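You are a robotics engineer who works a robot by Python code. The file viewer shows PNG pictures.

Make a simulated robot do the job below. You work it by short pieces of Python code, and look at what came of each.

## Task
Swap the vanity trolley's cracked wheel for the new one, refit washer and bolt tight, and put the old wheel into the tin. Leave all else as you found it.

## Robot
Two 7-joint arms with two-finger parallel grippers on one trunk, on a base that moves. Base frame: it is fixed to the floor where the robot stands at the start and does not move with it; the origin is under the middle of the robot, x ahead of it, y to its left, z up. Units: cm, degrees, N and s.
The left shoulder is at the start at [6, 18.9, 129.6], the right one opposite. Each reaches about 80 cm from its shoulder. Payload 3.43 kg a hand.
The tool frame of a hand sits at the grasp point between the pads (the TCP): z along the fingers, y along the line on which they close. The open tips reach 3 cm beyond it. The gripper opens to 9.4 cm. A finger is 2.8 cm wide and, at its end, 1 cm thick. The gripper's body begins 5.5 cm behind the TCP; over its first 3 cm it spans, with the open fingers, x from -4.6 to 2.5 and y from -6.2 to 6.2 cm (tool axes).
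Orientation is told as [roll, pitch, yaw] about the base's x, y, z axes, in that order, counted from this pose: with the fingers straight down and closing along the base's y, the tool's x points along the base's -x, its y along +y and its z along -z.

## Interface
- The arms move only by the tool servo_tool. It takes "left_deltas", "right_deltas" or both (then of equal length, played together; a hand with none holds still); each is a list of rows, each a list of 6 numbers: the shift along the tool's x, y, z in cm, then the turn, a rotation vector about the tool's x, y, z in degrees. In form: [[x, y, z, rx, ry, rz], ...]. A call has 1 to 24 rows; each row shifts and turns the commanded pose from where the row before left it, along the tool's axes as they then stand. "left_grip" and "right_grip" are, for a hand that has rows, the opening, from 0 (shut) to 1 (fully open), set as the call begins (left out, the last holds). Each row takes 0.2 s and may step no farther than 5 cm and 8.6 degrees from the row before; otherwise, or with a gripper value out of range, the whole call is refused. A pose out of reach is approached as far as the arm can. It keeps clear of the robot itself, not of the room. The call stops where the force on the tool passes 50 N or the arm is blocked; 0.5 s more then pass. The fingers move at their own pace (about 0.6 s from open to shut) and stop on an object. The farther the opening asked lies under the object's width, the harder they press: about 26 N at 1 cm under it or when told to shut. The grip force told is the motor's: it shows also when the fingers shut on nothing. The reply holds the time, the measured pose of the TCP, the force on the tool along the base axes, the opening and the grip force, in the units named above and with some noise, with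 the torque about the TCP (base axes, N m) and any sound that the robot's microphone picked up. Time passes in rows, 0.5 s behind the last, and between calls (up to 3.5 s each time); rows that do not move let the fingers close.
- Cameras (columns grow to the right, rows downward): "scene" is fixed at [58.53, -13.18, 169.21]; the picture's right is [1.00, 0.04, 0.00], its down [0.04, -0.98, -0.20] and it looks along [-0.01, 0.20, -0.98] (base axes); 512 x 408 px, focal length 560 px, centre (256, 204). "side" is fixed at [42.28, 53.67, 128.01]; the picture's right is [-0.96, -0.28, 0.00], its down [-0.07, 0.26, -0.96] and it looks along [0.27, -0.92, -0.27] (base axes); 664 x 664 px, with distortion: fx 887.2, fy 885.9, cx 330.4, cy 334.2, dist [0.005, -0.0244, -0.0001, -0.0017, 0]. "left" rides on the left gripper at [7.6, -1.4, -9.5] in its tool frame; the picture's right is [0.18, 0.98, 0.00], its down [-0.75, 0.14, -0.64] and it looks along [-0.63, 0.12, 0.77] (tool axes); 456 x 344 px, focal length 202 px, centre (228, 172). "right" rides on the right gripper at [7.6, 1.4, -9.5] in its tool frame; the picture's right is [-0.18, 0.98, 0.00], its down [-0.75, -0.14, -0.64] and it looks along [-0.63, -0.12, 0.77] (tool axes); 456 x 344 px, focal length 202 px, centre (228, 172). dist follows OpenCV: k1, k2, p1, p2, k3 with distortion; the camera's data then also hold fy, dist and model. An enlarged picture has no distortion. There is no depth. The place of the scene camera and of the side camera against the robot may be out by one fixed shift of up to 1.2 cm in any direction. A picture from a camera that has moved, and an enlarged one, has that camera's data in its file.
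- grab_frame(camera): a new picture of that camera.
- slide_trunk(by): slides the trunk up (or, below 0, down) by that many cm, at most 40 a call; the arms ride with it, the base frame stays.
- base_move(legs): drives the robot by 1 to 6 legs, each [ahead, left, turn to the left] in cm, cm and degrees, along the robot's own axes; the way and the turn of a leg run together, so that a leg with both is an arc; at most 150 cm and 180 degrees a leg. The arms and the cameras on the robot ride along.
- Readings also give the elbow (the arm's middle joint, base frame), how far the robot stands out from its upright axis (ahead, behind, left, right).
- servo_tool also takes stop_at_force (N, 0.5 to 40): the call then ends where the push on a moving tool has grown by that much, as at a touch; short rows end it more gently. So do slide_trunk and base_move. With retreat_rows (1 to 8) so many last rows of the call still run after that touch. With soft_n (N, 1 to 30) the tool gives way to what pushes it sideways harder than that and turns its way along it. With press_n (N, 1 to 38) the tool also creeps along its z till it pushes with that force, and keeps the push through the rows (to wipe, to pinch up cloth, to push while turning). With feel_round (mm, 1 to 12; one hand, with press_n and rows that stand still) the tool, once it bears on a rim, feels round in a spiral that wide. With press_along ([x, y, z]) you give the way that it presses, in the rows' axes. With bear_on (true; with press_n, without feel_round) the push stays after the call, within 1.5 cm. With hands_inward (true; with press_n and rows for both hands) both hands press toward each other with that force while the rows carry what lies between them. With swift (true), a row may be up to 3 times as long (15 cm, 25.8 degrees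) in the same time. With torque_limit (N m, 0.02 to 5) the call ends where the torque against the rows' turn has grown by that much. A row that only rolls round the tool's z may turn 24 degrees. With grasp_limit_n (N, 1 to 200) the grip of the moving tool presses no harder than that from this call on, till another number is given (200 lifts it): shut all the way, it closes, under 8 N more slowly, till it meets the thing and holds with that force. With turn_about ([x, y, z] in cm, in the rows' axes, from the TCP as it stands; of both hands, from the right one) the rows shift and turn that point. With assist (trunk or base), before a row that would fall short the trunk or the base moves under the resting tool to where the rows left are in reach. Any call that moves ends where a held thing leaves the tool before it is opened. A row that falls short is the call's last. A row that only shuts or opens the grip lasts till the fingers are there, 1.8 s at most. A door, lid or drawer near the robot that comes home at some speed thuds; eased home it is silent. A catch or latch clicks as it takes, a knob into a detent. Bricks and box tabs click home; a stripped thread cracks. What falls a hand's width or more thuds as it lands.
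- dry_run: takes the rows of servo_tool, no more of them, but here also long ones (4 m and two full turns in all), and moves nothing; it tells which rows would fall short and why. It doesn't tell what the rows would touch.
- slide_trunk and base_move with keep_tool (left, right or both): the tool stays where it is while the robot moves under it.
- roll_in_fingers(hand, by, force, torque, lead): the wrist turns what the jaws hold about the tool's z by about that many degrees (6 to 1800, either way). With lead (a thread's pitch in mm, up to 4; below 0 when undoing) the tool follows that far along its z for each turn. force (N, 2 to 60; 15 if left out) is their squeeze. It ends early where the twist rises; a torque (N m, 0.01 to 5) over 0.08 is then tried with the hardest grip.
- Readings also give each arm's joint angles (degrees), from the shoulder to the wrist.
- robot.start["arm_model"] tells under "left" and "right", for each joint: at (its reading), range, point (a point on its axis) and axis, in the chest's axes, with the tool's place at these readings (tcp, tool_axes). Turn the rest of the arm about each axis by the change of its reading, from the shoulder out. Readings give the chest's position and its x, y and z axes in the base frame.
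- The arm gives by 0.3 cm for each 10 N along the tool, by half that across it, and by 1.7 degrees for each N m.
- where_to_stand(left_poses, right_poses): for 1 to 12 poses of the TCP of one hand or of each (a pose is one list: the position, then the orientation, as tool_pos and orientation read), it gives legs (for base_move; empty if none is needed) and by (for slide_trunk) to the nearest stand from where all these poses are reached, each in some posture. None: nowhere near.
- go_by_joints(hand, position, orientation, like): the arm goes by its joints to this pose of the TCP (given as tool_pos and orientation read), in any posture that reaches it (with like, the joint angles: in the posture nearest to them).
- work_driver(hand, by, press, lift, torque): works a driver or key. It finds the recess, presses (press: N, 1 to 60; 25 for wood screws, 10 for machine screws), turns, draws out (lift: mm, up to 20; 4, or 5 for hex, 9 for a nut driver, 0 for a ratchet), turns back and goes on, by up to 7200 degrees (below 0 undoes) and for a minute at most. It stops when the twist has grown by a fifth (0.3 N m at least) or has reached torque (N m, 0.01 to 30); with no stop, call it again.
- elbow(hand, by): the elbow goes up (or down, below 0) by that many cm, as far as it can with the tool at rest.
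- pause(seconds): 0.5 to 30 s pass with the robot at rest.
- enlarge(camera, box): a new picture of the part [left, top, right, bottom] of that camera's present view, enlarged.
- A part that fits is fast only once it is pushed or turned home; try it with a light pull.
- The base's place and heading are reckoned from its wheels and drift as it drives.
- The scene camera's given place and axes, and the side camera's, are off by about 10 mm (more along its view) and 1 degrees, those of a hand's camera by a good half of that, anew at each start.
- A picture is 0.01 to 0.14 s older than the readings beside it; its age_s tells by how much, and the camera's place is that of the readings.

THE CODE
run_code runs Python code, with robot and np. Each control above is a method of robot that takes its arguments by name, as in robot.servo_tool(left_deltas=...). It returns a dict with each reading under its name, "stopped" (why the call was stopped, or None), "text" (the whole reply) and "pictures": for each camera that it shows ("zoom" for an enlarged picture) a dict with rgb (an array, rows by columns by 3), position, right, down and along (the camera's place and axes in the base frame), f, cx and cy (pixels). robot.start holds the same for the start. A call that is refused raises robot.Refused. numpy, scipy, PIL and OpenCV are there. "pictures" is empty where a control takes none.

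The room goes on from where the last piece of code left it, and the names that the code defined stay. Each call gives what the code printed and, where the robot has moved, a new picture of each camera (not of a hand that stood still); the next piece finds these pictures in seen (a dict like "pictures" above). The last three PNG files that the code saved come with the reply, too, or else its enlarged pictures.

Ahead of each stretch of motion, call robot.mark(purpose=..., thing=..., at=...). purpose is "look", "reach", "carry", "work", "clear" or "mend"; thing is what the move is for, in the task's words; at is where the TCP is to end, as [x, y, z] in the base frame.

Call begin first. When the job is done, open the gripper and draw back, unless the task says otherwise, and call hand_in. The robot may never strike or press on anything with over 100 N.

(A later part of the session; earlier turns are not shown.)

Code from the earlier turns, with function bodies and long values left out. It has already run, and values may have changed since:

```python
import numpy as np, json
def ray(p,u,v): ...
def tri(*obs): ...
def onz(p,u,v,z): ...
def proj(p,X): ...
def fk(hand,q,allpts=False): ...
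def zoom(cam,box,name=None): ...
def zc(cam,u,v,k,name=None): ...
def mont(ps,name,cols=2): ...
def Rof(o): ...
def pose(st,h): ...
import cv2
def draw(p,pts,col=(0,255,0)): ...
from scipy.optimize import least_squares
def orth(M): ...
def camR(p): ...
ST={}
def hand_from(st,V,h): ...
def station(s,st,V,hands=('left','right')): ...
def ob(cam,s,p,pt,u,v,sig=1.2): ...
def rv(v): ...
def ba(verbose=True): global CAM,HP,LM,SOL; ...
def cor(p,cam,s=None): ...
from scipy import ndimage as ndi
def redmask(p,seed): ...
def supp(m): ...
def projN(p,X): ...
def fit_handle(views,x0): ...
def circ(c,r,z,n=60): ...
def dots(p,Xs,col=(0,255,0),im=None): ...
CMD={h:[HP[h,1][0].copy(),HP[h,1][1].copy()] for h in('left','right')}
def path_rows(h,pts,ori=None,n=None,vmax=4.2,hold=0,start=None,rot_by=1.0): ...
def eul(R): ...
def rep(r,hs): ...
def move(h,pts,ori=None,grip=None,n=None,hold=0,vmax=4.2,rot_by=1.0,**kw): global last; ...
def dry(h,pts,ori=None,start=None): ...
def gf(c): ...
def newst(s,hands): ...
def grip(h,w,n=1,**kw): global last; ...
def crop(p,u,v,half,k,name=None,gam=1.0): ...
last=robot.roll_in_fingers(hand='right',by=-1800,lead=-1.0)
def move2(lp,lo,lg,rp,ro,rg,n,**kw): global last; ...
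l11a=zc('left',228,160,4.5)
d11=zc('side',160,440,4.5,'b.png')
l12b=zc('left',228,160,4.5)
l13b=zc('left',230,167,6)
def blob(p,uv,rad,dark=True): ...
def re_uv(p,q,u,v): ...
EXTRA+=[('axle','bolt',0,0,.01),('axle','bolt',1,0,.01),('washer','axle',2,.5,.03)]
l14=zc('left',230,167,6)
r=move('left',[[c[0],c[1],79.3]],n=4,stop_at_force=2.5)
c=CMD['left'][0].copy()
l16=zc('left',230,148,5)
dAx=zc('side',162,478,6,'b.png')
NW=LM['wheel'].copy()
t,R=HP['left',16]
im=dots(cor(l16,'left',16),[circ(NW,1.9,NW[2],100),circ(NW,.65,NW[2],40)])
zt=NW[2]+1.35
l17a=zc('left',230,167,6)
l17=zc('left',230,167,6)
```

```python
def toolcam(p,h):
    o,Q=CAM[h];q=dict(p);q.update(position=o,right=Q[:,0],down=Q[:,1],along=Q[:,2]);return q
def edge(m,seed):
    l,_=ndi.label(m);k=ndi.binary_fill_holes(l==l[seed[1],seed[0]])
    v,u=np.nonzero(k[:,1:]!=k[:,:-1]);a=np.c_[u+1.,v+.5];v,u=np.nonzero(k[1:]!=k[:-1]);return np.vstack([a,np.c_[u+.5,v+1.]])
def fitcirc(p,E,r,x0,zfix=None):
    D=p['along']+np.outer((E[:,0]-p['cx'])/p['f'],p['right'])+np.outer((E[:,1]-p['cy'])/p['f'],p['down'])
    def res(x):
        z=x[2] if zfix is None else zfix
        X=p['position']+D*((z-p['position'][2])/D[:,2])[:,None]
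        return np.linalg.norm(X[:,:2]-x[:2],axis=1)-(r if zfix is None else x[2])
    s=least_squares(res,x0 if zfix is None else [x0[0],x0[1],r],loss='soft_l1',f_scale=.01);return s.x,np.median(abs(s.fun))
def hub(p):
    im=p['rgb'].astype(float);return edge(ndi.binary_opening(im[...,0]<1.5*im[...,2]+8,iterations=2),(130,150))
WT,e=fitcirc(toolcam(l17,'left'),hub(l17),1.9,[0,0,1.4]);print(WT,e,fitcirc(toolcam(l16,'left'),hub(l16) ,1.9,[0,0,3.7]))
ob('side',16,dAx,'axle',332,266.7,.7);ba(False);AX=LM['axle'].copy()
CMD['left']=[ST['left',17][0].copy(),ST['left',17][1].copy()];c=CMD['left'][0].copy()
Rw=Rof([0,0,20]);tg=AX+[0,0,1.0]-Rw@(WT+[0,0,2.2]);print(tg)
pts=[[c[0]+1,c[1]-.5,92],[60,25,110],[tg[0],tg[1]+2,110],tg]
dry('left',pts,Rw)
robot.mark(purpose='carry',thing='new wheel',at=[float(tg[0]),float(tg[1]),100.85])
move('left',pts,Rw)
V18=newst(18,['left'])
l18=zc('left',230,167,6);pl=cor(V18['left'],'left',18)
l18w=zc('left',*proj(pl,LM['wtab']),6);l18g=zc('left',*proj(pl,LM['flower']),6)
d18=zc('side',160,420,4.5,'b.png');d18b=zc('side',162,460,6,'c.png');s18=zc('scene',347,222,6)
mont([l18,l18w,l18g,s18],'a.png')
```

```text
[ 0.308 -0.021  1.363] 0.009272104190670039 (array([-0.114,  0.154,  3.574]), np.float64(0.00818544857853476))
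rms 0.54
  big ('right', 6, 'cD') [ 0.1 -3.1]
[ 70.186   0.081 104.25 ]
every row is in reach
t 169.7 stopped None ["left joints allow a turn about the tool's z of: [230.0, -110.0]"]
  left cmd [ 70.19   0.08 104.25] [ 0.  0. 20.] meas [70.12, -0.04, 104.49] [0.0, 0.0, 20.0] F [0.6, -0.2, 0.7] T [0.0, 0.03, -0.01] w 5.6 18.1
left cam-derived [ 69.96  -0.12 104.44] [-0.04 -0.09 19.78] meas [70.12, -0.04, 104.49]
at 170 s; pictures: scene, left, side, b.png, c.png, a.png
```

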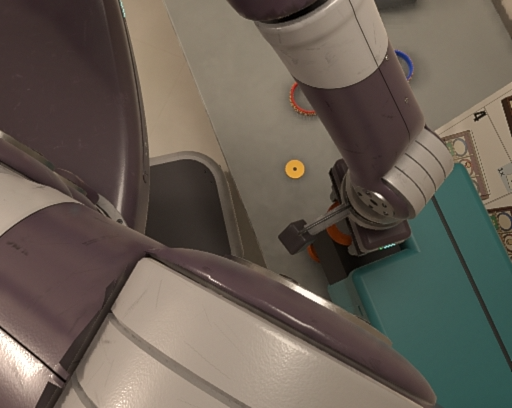

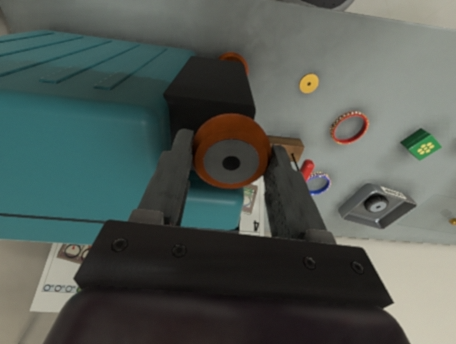

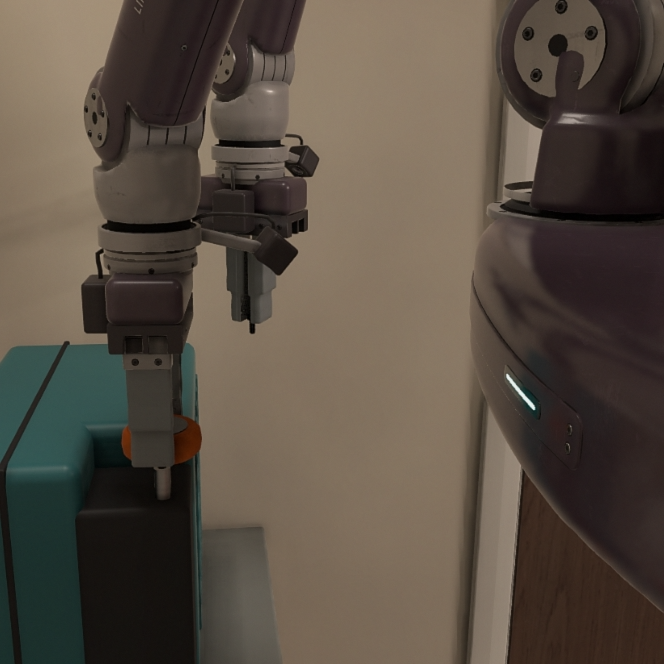

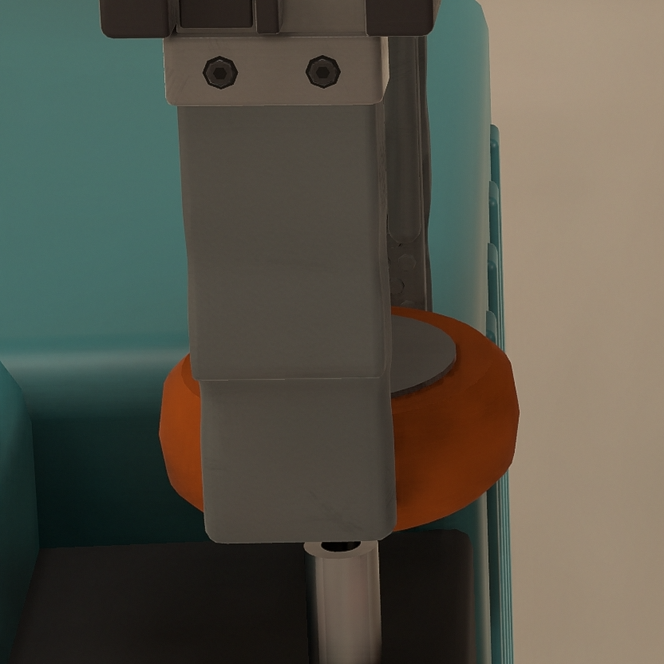

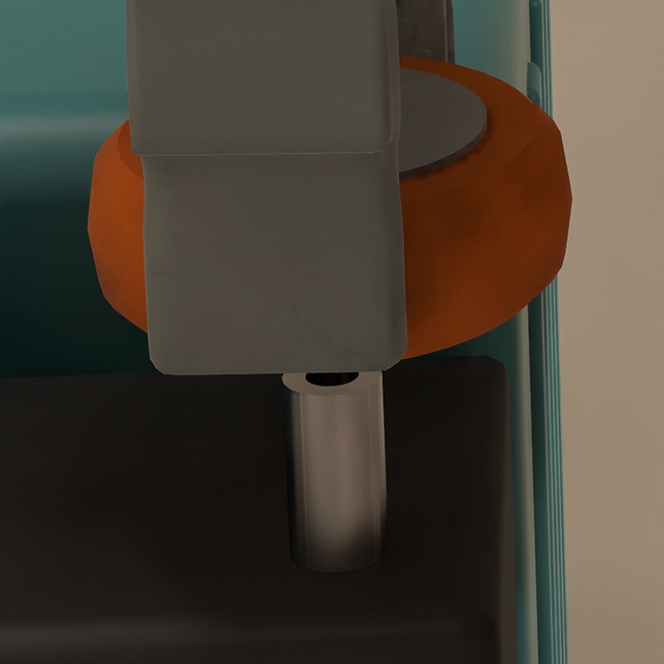

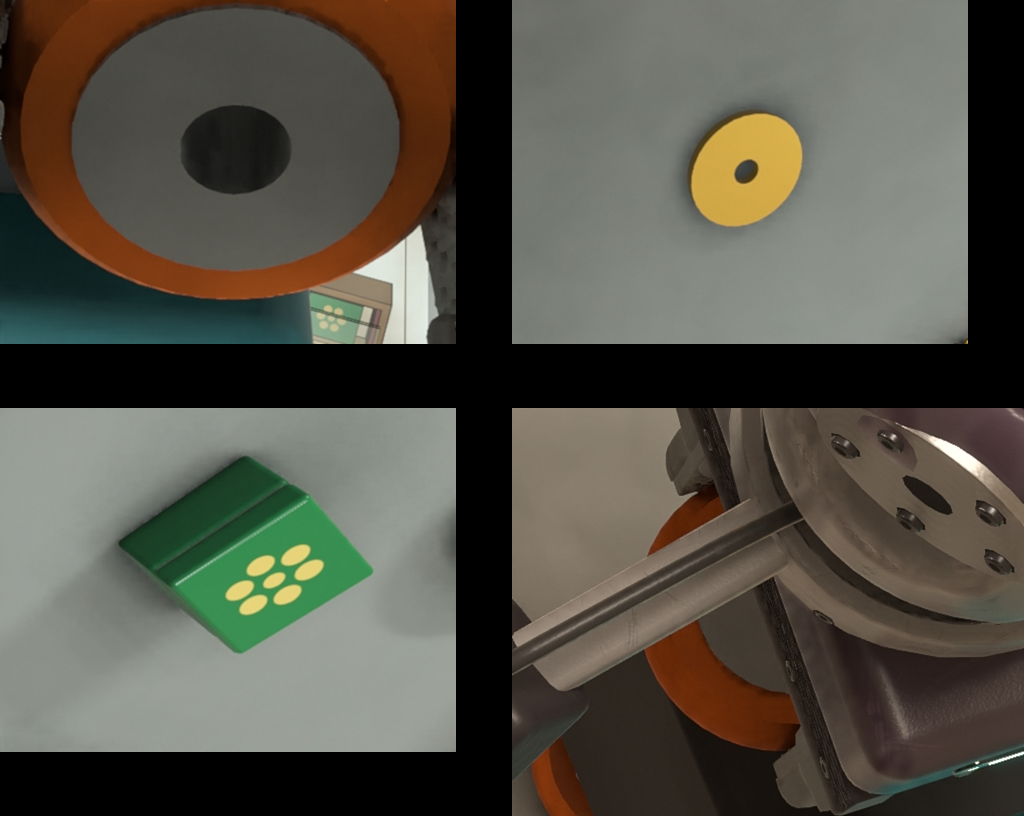

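```python
ob('left',18,l18w,'wtab',234.3,171.3);ob('left',18,l18g,'flower',274,172.5)
ob('side',18,d18,('scr','left',18,-1,1),220,73);ob('side',18,d18,('scr','left',18,1,1),323,72.5)
ba(False);AX=LM['axle'].copy();t,R=HP['left',18]
WT,e=fitcirc(toolcam(l18,'left'),hub(l18),1.9,[0,0,1.4]);Wc=t+R@WT;print(t,eul(R),WT,'hub top - axle',Wc-AX)
def orange(p):
    im=p['rgb'].astype(float);return (im[...,0]>1.7*im[...,1])&(im[...,0]>45)
def bnd(k):
    v,u=np.nonzero(k[:,1:]!=k[:,:-1]);a=np.c_[u+1.,v+.5];v,u=np.nonzero(k[1:]!=k[:-1]);return np.vstack([a,np.c_[u+.5,v+1.]])
def plane(p,E,z):
    D=p['along']+np.outer((E[:,0]-p['cx'])/p['f'],p['right'])+np.outer((E[:,1]-p['cy'])/p['f'],p['down']);return p['position']+D*((z-p['position'][2])/D[:,2])[:,None]
s=cor(s18,'scene');E=bnd(orange(s18));rr=np.linalg.norm(plane(s,E,Wc[2])[:,:2]-Wc[:2],axis=1)
Eh=E[(abs(rr-1.9)<.15)&(E[:,1]>215)&(E[:,0]<272)];X=plane(s,Eh,Wc[2])[:,:2]
print('scene hub',least_squares(lambda x:np.linalg.norm(X-x,axis=1)-1.9,Wc[:2],loss='soft_l1',f_scale=.01).x-AX[:2],len(X))
d=cor(d18b,'side');print('side: axis at',proj(d,[AX[0],AX[1],Wc[2]-1.1]),'wheel mid',(87.5+572.5)/2)
mont([dots(s,[circ(Wc,1.9,Wc[2],100),circ(Wc,2.88,Wc[2]-1.1,150)]),dots(d,[circ(Wc,1.9,Wc[2],100),circ(Wc,2.88,Wc[2]-1.1,150)])],'a.png')
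```

```text
rms 0.53
  big ('right', 6, 'cD') [ 0.1 -3.1]
[ 70.114  -0.085 104.386] [-0.089 -0.03  19.854] [ 0.278 -0.012  1.401] hub top - axle [-0.037 -0.149  3.289]
scene hub [-0.032 -0.147] 156
side: axis at [325.948 209.312] wheel mid 330.0
at 170 s; pictures: a.png
```

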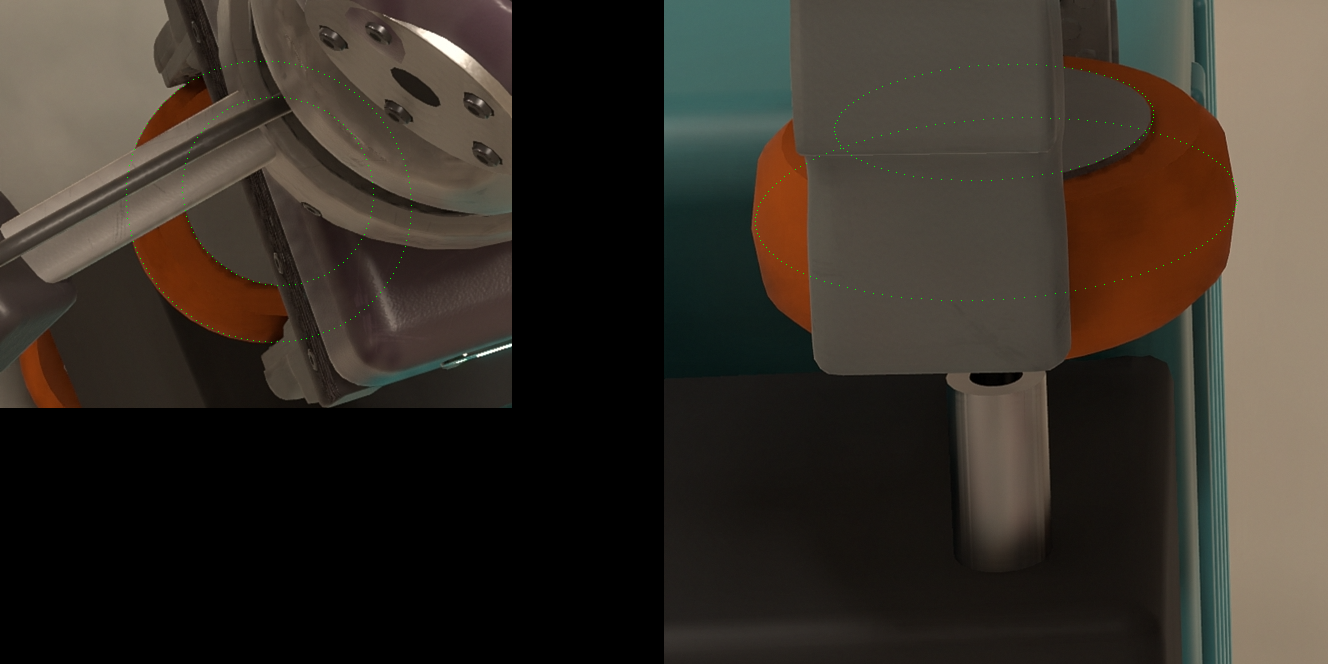

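```python
CMD['left']=[t.copy(),R.copy()];c=t+[0.005,.135,0]
move('left',[c+[0,0,-.3],c+[0,0,-.8]],n=2)
def wheel_off(z):
    sp=zc('scene',347,222,6);dp=zc('side',162,460,6)
    s=cor(sp,'scene');d=cor(dp,'side')
    k=ndi.binary_opening(orange(dp),iterations=1);v,u=np.nonzero(k);um=(u.min()+u.max()+1)/2
    vt=v[(u>410)&(u<440)].min();z=Wc[2]-(vt-VT0)*0.0122/0.945
    E=bnd(orange(sp));rr=np.linalg.norm(plane(s,E,z)[:,:2]-AX[:2],axis=1)
    X=plane(s,E[(abs(rr-1.9)<.2)&(E[:,1]>220)&(E[:,0]<265)],z)[:,:2]
    o=least_squares(lambda x:np.linalg.norm(X-x,axis=1)-1.9,AX[:2],loss='soft_l1',f_scale=.01).x-AX[:2]
    sd=(um-proj(d,[AX[0],AX[1],z-1.1])[0])*.0122
    print('z',z,'scene off',o,'side off along (-.89,-.46)',sd);return sp,dp
k=ndi.binary_opening(orange(d18b),iterations=1);v,u=np.nonzero(k);VT0=v[(u>410)&(u<440)].min();print(u.min(),u.max())
mont(wheel_off(0),'a.png')
```

```text
t 170.4 stopped None ["left joints allow a turn about the tool's z of: [230.0, -110.0]"]
  left cmd [ 70.12   0.05 103.59] [-0.1 -0.  19.9] meas [70.1, 0.18, 103.57] [0.0, 0.0, 20.0] F [0.1, 0.9, -0.3] T [0.0, 0.05, 0.0] w 5.6 18.2
88 571
z 102.1192557204406 scene off [-0.026  0.104] side off along (-.89,-.46) -0.05323405224068988
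at 170 s; pictures: scene, left, side, a.png
```

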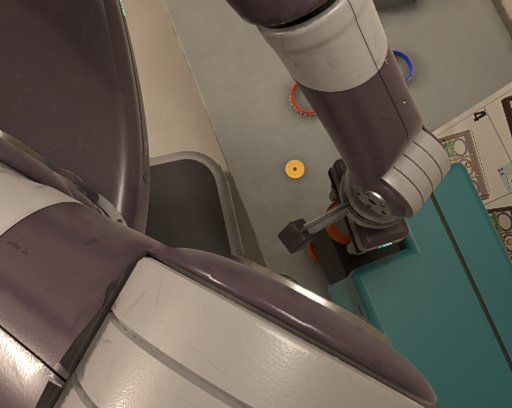

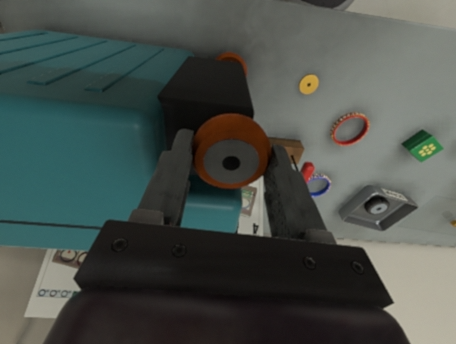

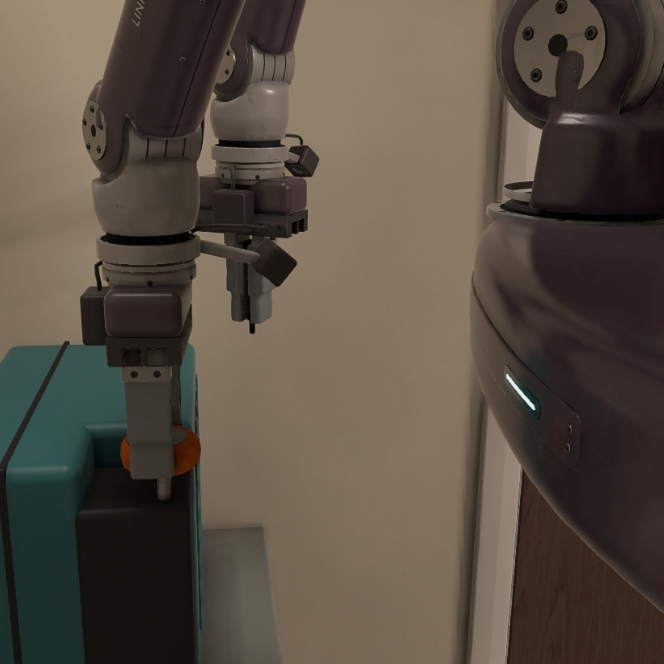

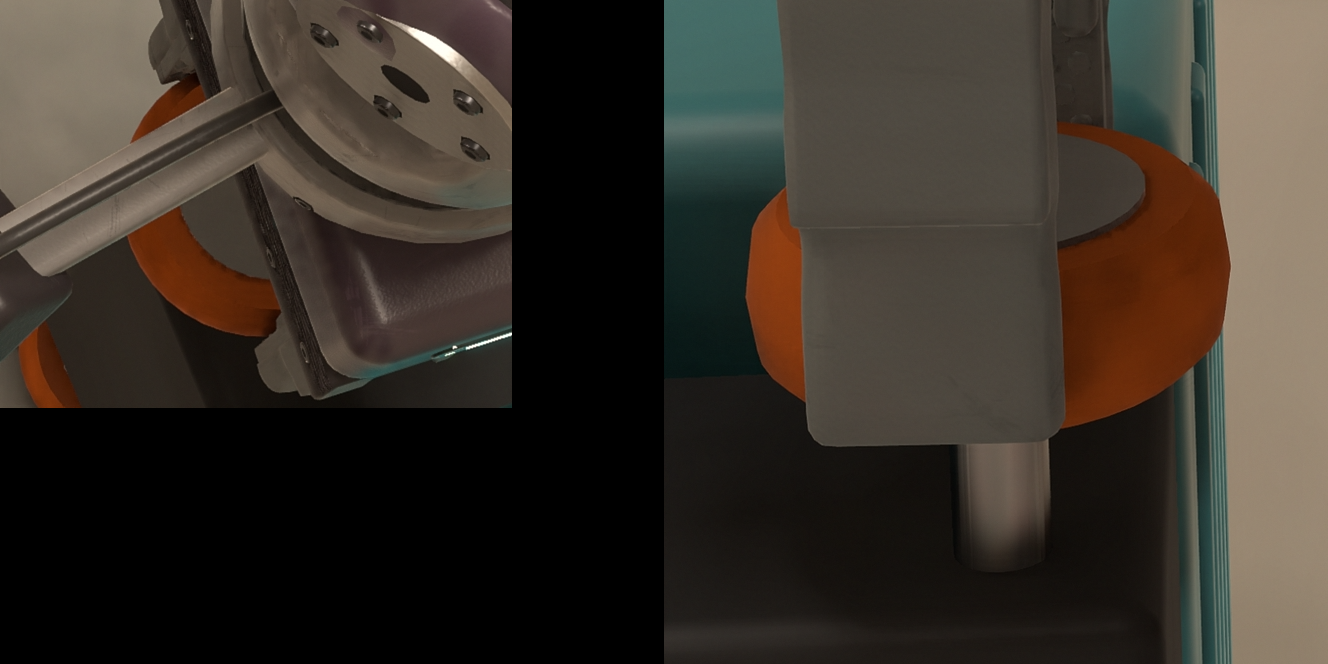

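```python
def rows_world(h,steps):
    R=CMD[h][1];return [[float(v) for v in R.T@np.array(s,float)]+[0.,0.,0.] for s in steps]
def steps(h,st,**kw):
    global last
    last=robot.servo_tool(**{h+'_deltas':rows_world(h,st)},**kw);CMD[h][0]=CMD[h][0]+np.sum(st,axis=0);rep(last,[h]);return last
r=steps('left',[[0,-.085,-.05],[0,0,-.12],[0,0,-.15],[0,0,-.2],[0,0,-.35],[0,0,-.45],[0,0,-.45],[0,0,-.4],[0,0,-.3],[0,0,-.2],[0,0,-.15],[0,0,-.15]],stop_at_force=4)
V19=newst(19,['left'])
l19=zc('left',230,167,6);d19=zc('side',162,460,6)
mont([l19,d19],'a.png')
```

```text
t 173.4 stopped stopped in row 12 (left hand): the force on the tool changed by as much as was asked; the commanded pose now lies on the row's line, as far along as the tool got ["left joints allow a turn about the tool's z of: [230.0, -110.0]", "stopped in row 12 (left hand): the force on the tool changed by as much as was asked; the commanded pose now lies on the row's line, as far along as the tool got"]
  left cmd [ 70.12  -0.03 100.62] [-0.1 -0.  19.9] meas [70.25, 0.15, 101.04] [0.0, 0.0, 20.0] F [-0.2, 0.1, -0.4] T [0.02, 0.01, -0.03] w 5.6 17.5
left cam-derived [ 70.12   0.05 100.93] [-0.16 -0.03 19.86] meas [70.25, 0.15, 101.04]
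at 173 s; pictures: scene, left, side, a.png
```

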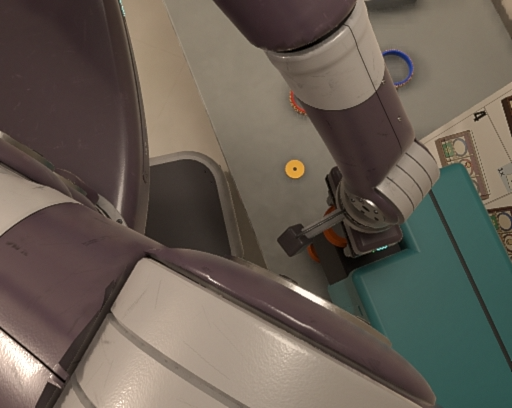

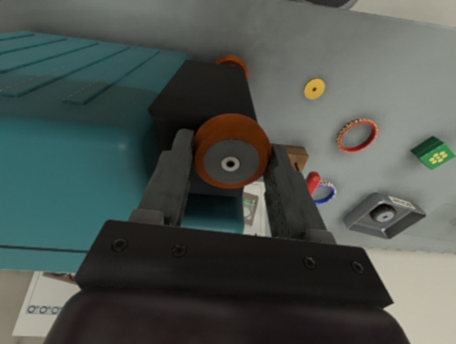

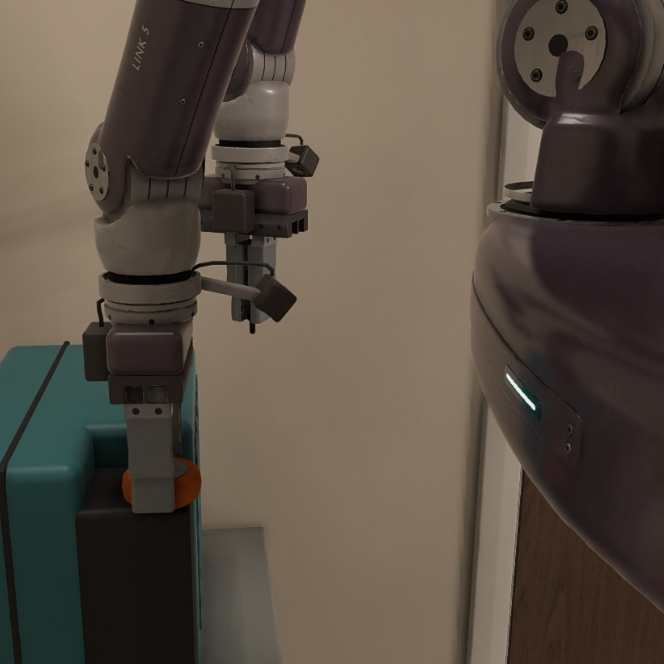

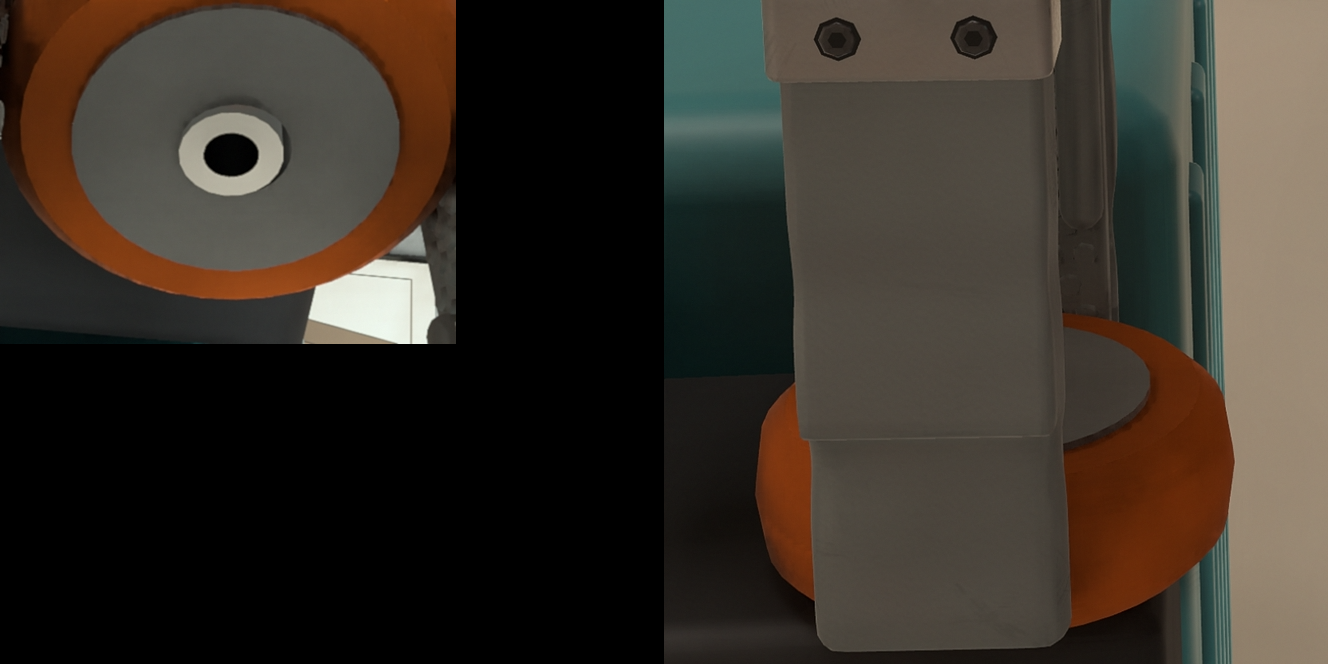

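```python
ob('left',19,l19,'axle',231,155);ob('side',19,d19,('scr','left',19,-1,1),173,39);ob('side',19,d19,('scr','left',19,1,1),309.5,38)
ba(False);CMD['left']=[HP['left',19][0].copy(),HP['left',19][1].copy()];c=CMD['left'][0].copy();w=LM['wtab'].copy();print(c,w)
robot.mark(purpose='clear',thing='new wheel',at=[float(v) for v in c])
grip('left',7.0)
robot.mark(purpose='reach',thing='washer',at=[float(w[0]),float(w[1]),79.05])
move('left',[[c[0],c[1],106.5],[c[0],c[1],108],[w[0]+1,w[1]-3,109],[w[0],w[1],110],[w[0],w[1],99],[w[0],w[1],81]],[0,0,20])
V20=newst(20,['left'])
l20=zc('left',228,150,4.5);s20=zc('scene',347,222,6)
def brass(p,seed):
    im=p['rgb'].astype(float);ref=im[seed[1]-3:seed[1]+3,seed[0]-3:seed[0]+3].mean((0,1))
    return edge(ndi.binary_opening((im[...,0]>1.9*im[...,2])&(im[...,0]>.74*ref[0]),iterations=2),seed)
wt,e=fitcirc(toolcam(l20,'left'),brass(l20,(190,140)),1.6,[0,0,4.5]);t,R=ST['left',20][:2];print(wt,e,t+R@wt)
mont([dots(toolcam(l20,'left'),[circ(wt,1.6,wt[2],100),circ(wt,.35,wt[2],30)]),s20],'a.png')
```

```text
rms 0.52
  big ('right', 6, 'cD') [ 0.1 -3.1]
[ 70.139   0.11  100.984] [64.865 13.137 76.461]
t 173.9 stopped None ["left joints allow a turn about the tool's z of: [230.0, -110.0]"]
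  left cmd [ 70.14   0.11 100.98] [-0.1 -0.  19.9] meas [70.1, 0.1, 101.04] [0.1, 0.0, 20.0] F [-0.2, -0.5, 0.3] T [0.01, 0.02, 0.0] w 6.99 0.1
t 177.1 stopped None ["left joints allow a turn about the tool's z of: [220.0, -120.0]"]
  left cmd [64.87 13.14 81.  ] [ 0.  0. 20.] meas [64.8, 13.19, 80.77] [0.1, 0.1, 20.0] F [0.3, 0.1, 0.9] T [0.02, -0.02, -0.03] w 6.99 0.1
left cam-derived [64.81 13.02 80.74] [ 0.13 -0.02 19.85] meas [64.8, 13.19, 80.77]
[-0.104  0.049  4.357] 0.004167500543547087 [64.879 13.192 76.396]
at 177 s; pictures: scene, left, side, a.png
```

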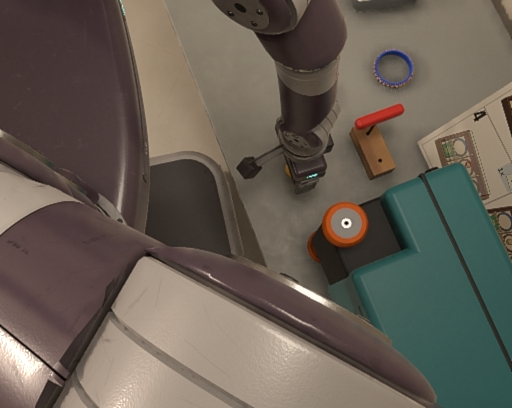

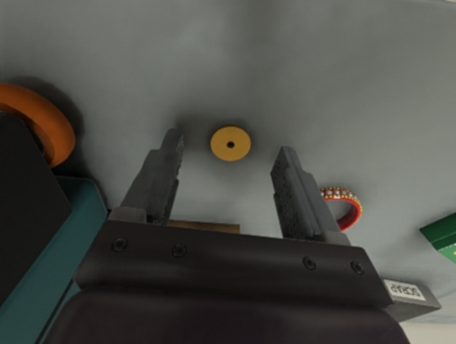

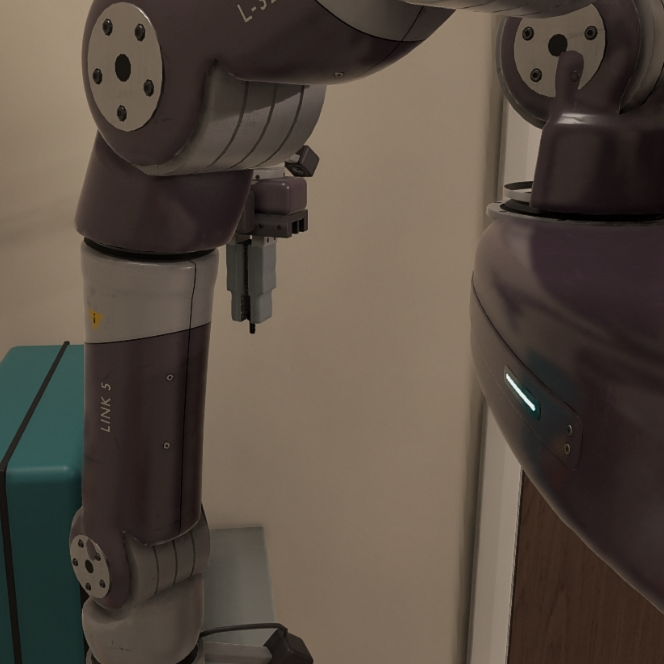

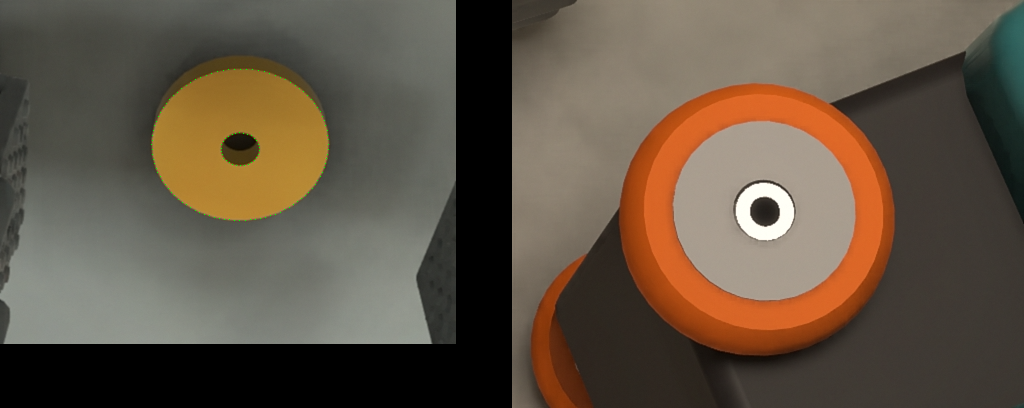

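```python
ref,e=fitcirc(toolcam(l12b,'left'),brass(l12b,(190,140)),1.6,[0,0,2.5]);print('at the touch',ref)
ref2,e=fitcirc(toolcam(l11a,'left'),brass(l11a,(190,140)),1.6,[0,0,2.5]);print('on the axle',ref2)
CMD['left']=[t.copy(),R.copy()];tg=t+R@np.array([wt[0]*.6,wt[1]*.6,wt[2]-ref[2]-.03])
move('left',[tg+[0,0,.9],tg],grip=4.3,n=4,stop_at_force=3)
l21a=zc('left',228,160,4.5);print(fitcirc(toolcam(l21a,'left'),brass(l21a,(190,140)),1.6,[0,0,2.5]))
mont([l21a,l12b],'a.png')
```

```text
at the touch [-0.034 -0.03   2.591]
on the axle [-0.013 -0.036  2.5  ]
t 178.3 stopped None ["left joints allow a turn about the tool's z of: [220.0, -120.0]"]
  left cmd [64.85 13.16 79.02] [ 0.1  0.  19.9] meas [64.85, 13.09, 79.26] [0.2, -0.1, 20.0] F [0.0, 0.4, -0.1] T [0.02, -0.03, -0.01] w 4.31 0.1
(array([-0.059, -0.013,  2.72 ]), np.float64(0.004073513333610612))
at 178 s; pictures: scene, left, side, a.png
```

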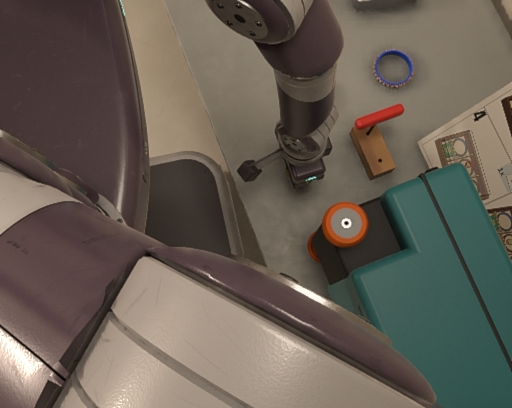

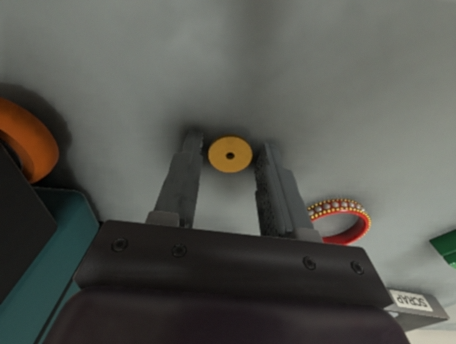

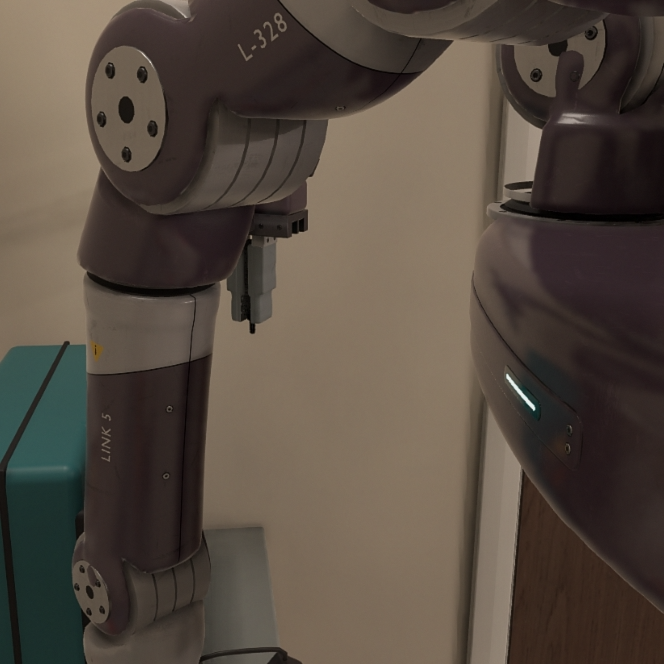

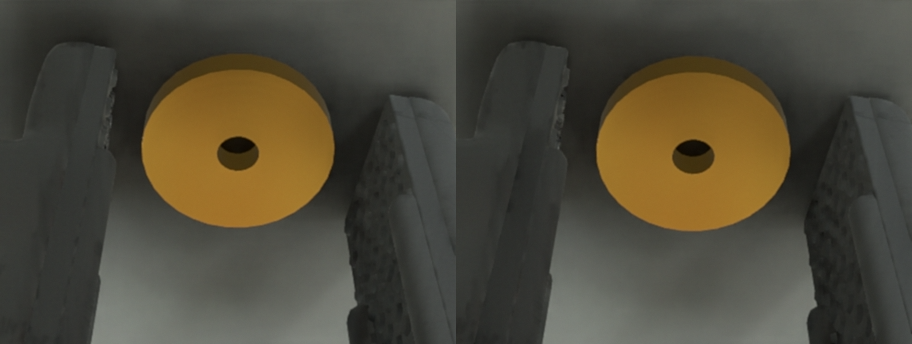

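```python
steps('left',[[0,0,-.15],[0,0,0],[0,0,0],[0,0,0]],left_grip=0.0,grasp_limit_n=12)
V21=newst(21,['left']);l21=zc('left',228,160,4.5)
assert 2.9<last['left_gripper_width']<3.25
CMD['left']=[ST['left',21][0].copy(),ST['left',21][1].copy()];c=CMD['left'][0].copy()
tg=np.array([AX[0]-.04,AX[1]-.02,103.5])
robot.mark(purpose='carry',thing='washer',at=[float(tg[0]),float(tg[1]),102.75])
move('left',[[c[0],c[1],99],[c[0],c[1],109.5],[tg[0],tg[1],108.5],tg],[0,0,20],hold=1)
V22=newst(22,['left'])
l22=zc('left',228,150,4);d22=zc('side',160,440,4.5,'b.png');s22=zc('scene',347,222,6)
pl=cor(V22['left'],'left',22);l22g=zc('left',*proj(pl,LM['flower']),6)
mont([l21,l22,s22,l22g],'a.png')
```

```text
t 179.4 stopped None ["left joints allow a turn about the tool's z of: [220.0, -120.0]"]
  left cmd [64.85 13.16 78.87] [ 0.1  0.  19.9] meas [64.85, 13.22, 79.05] [0.1, 0.2, 19.9] F [0.2, -0.3, 0.3] T [-0.01, 0.04, 0.03] w 3.12 9.3
left cam-derived [64.77 13.3  78.94] [ 0.14  0.14 19.89] meas [64.85, 13.22, 79.05]
t 182.5 stopped None ["left joints allow a turn about the tool's z of: [230.0, -110.0]"]
  left cmd [ 69.86  -0.06 103.5 ] [ 0.  0. 20.] meas [70.1, -0.16, 103.54] [-0.1, -0.1, 19.9] F [-0.2, 0.6, -0.8] T [0.01, 0.0, 0.02] w 3.13 12.6
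left cam-derived [ 70.04  -0.21 103.61] [-0.09  0.01 19.95] meas [70.1, -0.16, 103.54]
at 182 s; pictures: scene, left, side, b.png, a.png
```

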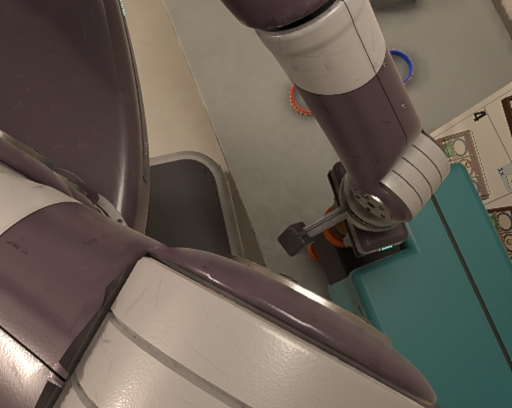

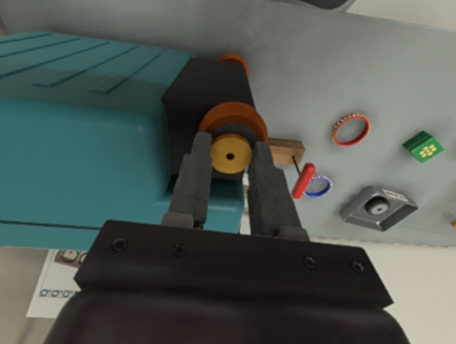

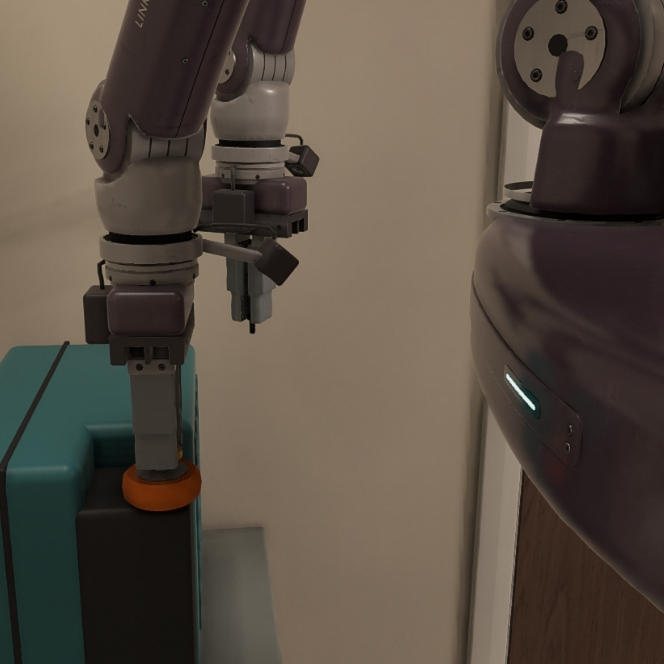

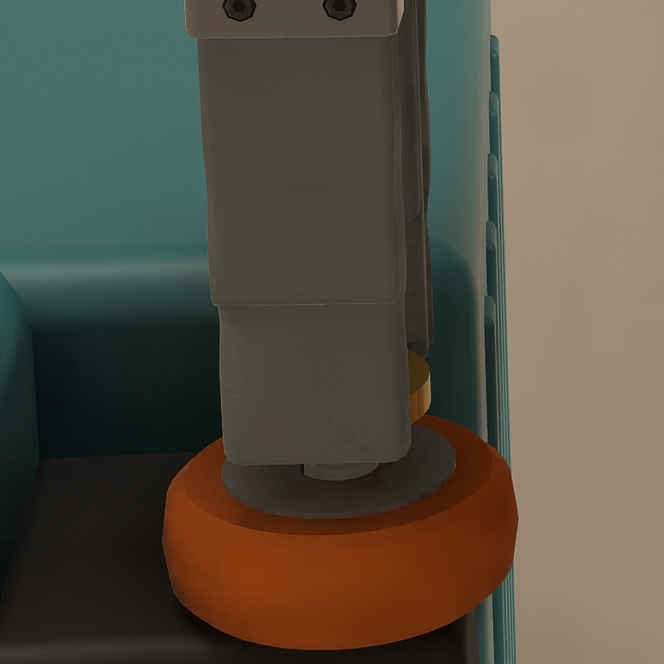

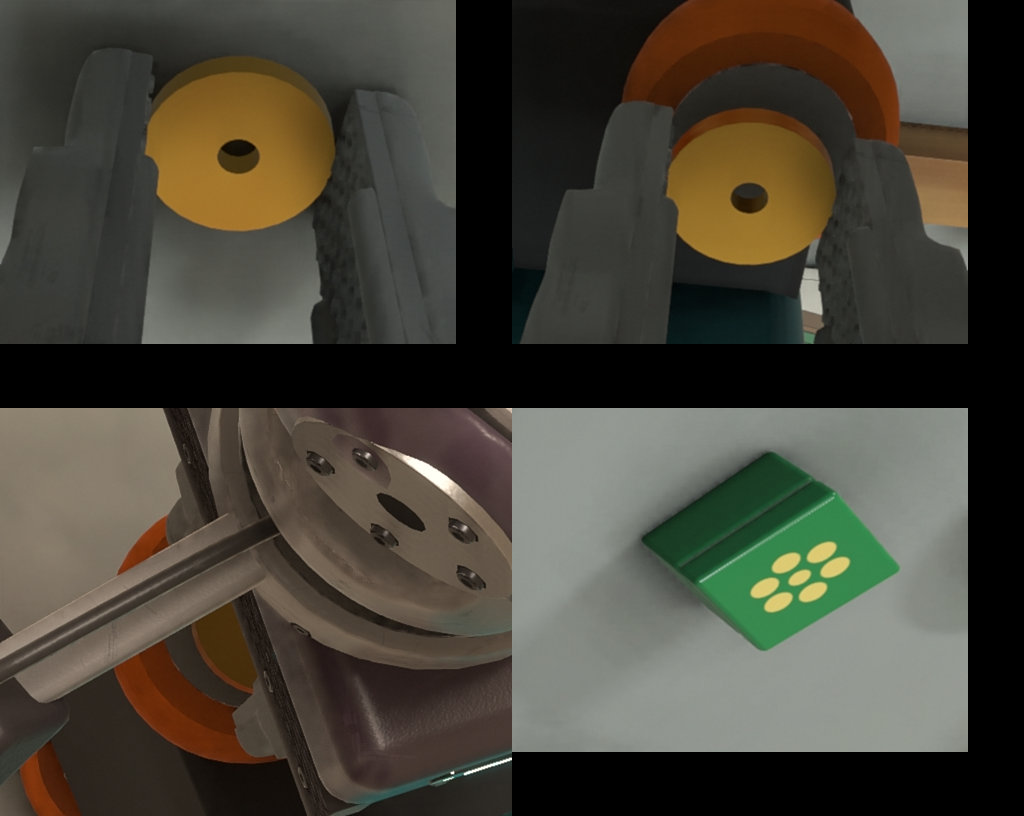

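```python
ob('side',22,d22,('scr','left',22,-1,1),239,6);ob('side',22,d22,('scr','left',22,1,1),339.7,5.3);ob('left',22,l22g,'flower',288,169.5)
ba(False);AX=LM['axle'].copy();t,R=HP['left',22]
s=cor(s20,'scene');HB,e=fitcirc(s,edge(~orange(s20),(200,210)),1.9,AX,zfix=AX[2]-.1);print('hub',HB,'axle',AX);HB=np.array([HB[0],HB[1],AX[2]-.1])
wt,e=fitcirc(toolcam(l22,'left'),brass(l22,(190,180)),1.6,[0,0,2.6]);Wc=t+R@wt;print(wt,'washer-axle',Wc-AX)
def washer_off(lp,dp,sp,t,R):
    p=toolcam(lp,'left');E=bnd(orange(lp));h=R.T@(HB-t);X=plane(p,E,h[2]+.05)[:,:2]
    k=(abs(np.linalg.norm(X-h[:2],axis=1)-1.9)<.17)&(X[:,0]>h[0]+.9);X=X[k]
    o=least_squares(lambda x:np.linalg.norm(X-x,axis=1)-1.9,h[:2],loss='soft_l1',f_scale=.01).x
    print('hand cam: washer-axle',(R@np.r_[wt[:2]-o,0]+HB-AX)[:2],len(X))
    Wc=t+R@wt
    return [dots(p,[circ(o,1.9,h[2]+.05,100)]),dots(cor(sp,'scene'),[circ(Wc,1.6,Wc[2],100)]),dots(cor(dp,'side'),[circ(Wc,1.6,Wc[2],100),circ(Wc,1.6,Wc[2]-.5,100)])[250:658,100:612]]
ims=washer_off(l22,d22,s22,t,R)
mont([ims[0],crop(ims[1],240,230,70,3),crop(ims[2],300,140,70,3)],'a.png')
```

```text
rms 0.52
  big ('right', 6, 'cD') [ 0.1 -3.1]
hub [69.902 -0.002  1.913] axle [69.9   -0.047 99.693]
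[-0.05  -0.013  2.626] washer-axle [ 0.233 -0.114  1.288]
hand cam: washer-axle [ 0.237 -0.096] 277
at 182 s; pictures: a.png
```

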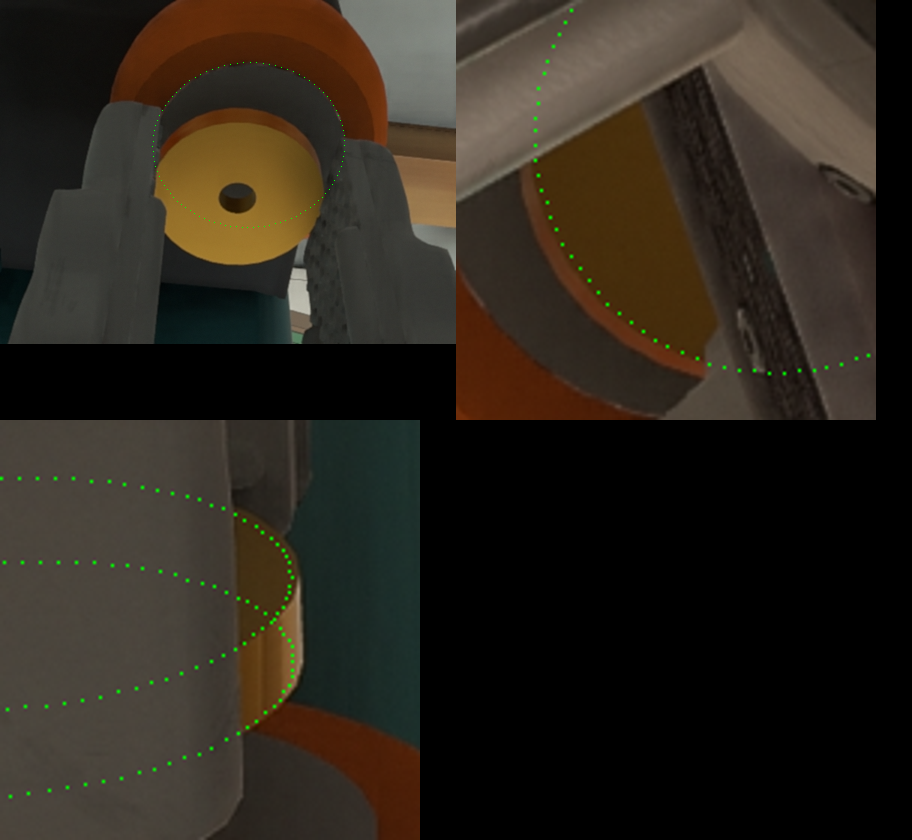

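```python
CMD['left']=[t.copy(),R.copy()]
steps('left',[[-.13,.06,-.25],[-.05,.03,-.25],[0,0,-.13]])
V23=newst(23,['left'])
l23=zc('left',228,150,4);d23=zc('side',160,440,4.5);s23=zc('scene',347,222,6)
def track(p0,uv,p1,guess,half=20,sr=25):
    u,v=int(uv[0]),int(uv[1]);T=p0['rgb'][v-half:v+half,u-half:u+half];gu,gv=int(guess[0]),int(guess[1])
    x0,y0=max(gu-half-sr,0),max(gv-half-sr,0);I=p1['rgb'][y0:gv+half+sr,x0:gu+half+sr]
    m=cv2.matchTemplate(np.ascontiguousarray(I),np.ascontiguousarray(T),cv2.TM_CCOEFF_NORMED);j,i=np.unravel_index(m.argmax(),m.shape)
    f=lambda a,b,c:(a-c)/(2*(a-2*b+c))
    return x0+i+f(*m[j,i-1:i+2])+half+uv[0]-u,y0+j+f(*m[j-1:j+2,i])+half+uv[1]-v
def screws(dp,s,gv):
    for sx,uv in((-1,(247,67)),(1,(347.5,66))):
        a=track(d11,uv,dp,(uv[0],gv));print(a);ob('side',s,dp,('scr','left',s,sx,1),*a)
screws(d23,23,50);ba(False);t,R=HP['left',23];print('washer-axle',t+R@wt-AX)
ims=washer_off(l23,d23,s23,t,R)
mont([ims[0],crop(ims[1],240,230,70,3),crop(ims[2],300,180,70,3),zc('left',230,155,6)],'a.png')
```

```text
t 183.4 stopped None ["left joints allow a turn about the tool's z of: [230.0, -110.0]"]
  left cmd [ 69.9   -0.07 102.98] [-0.1 -0.  19.9] meas [69.92, -0.03, 102.94] [-0.1, 0.0, 19.9] F [-1.2, 0.3, 0.2] T [0.02, 0.05, -0.03] w 3.13 12.9
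left cam-derived [ 69.71  -0.02 102.97] [-0.05  0.04 19.83] meas [69.92, -0.03, 102.94]
(np.float64(249.0857615992427), np.float64(49.61841595172882))
(np.float64(349.7684933245182), np.float64(48.55682495236397))
rms 0.52
  big ('right', 6, 'cD') [ 0.1 -3.1]
washer-axle [-0.002  0.032  0.664]
hand cam: washer-axle [0.005 0.077] 290
at 183 s; pictures: scene, left, side, a.png
```

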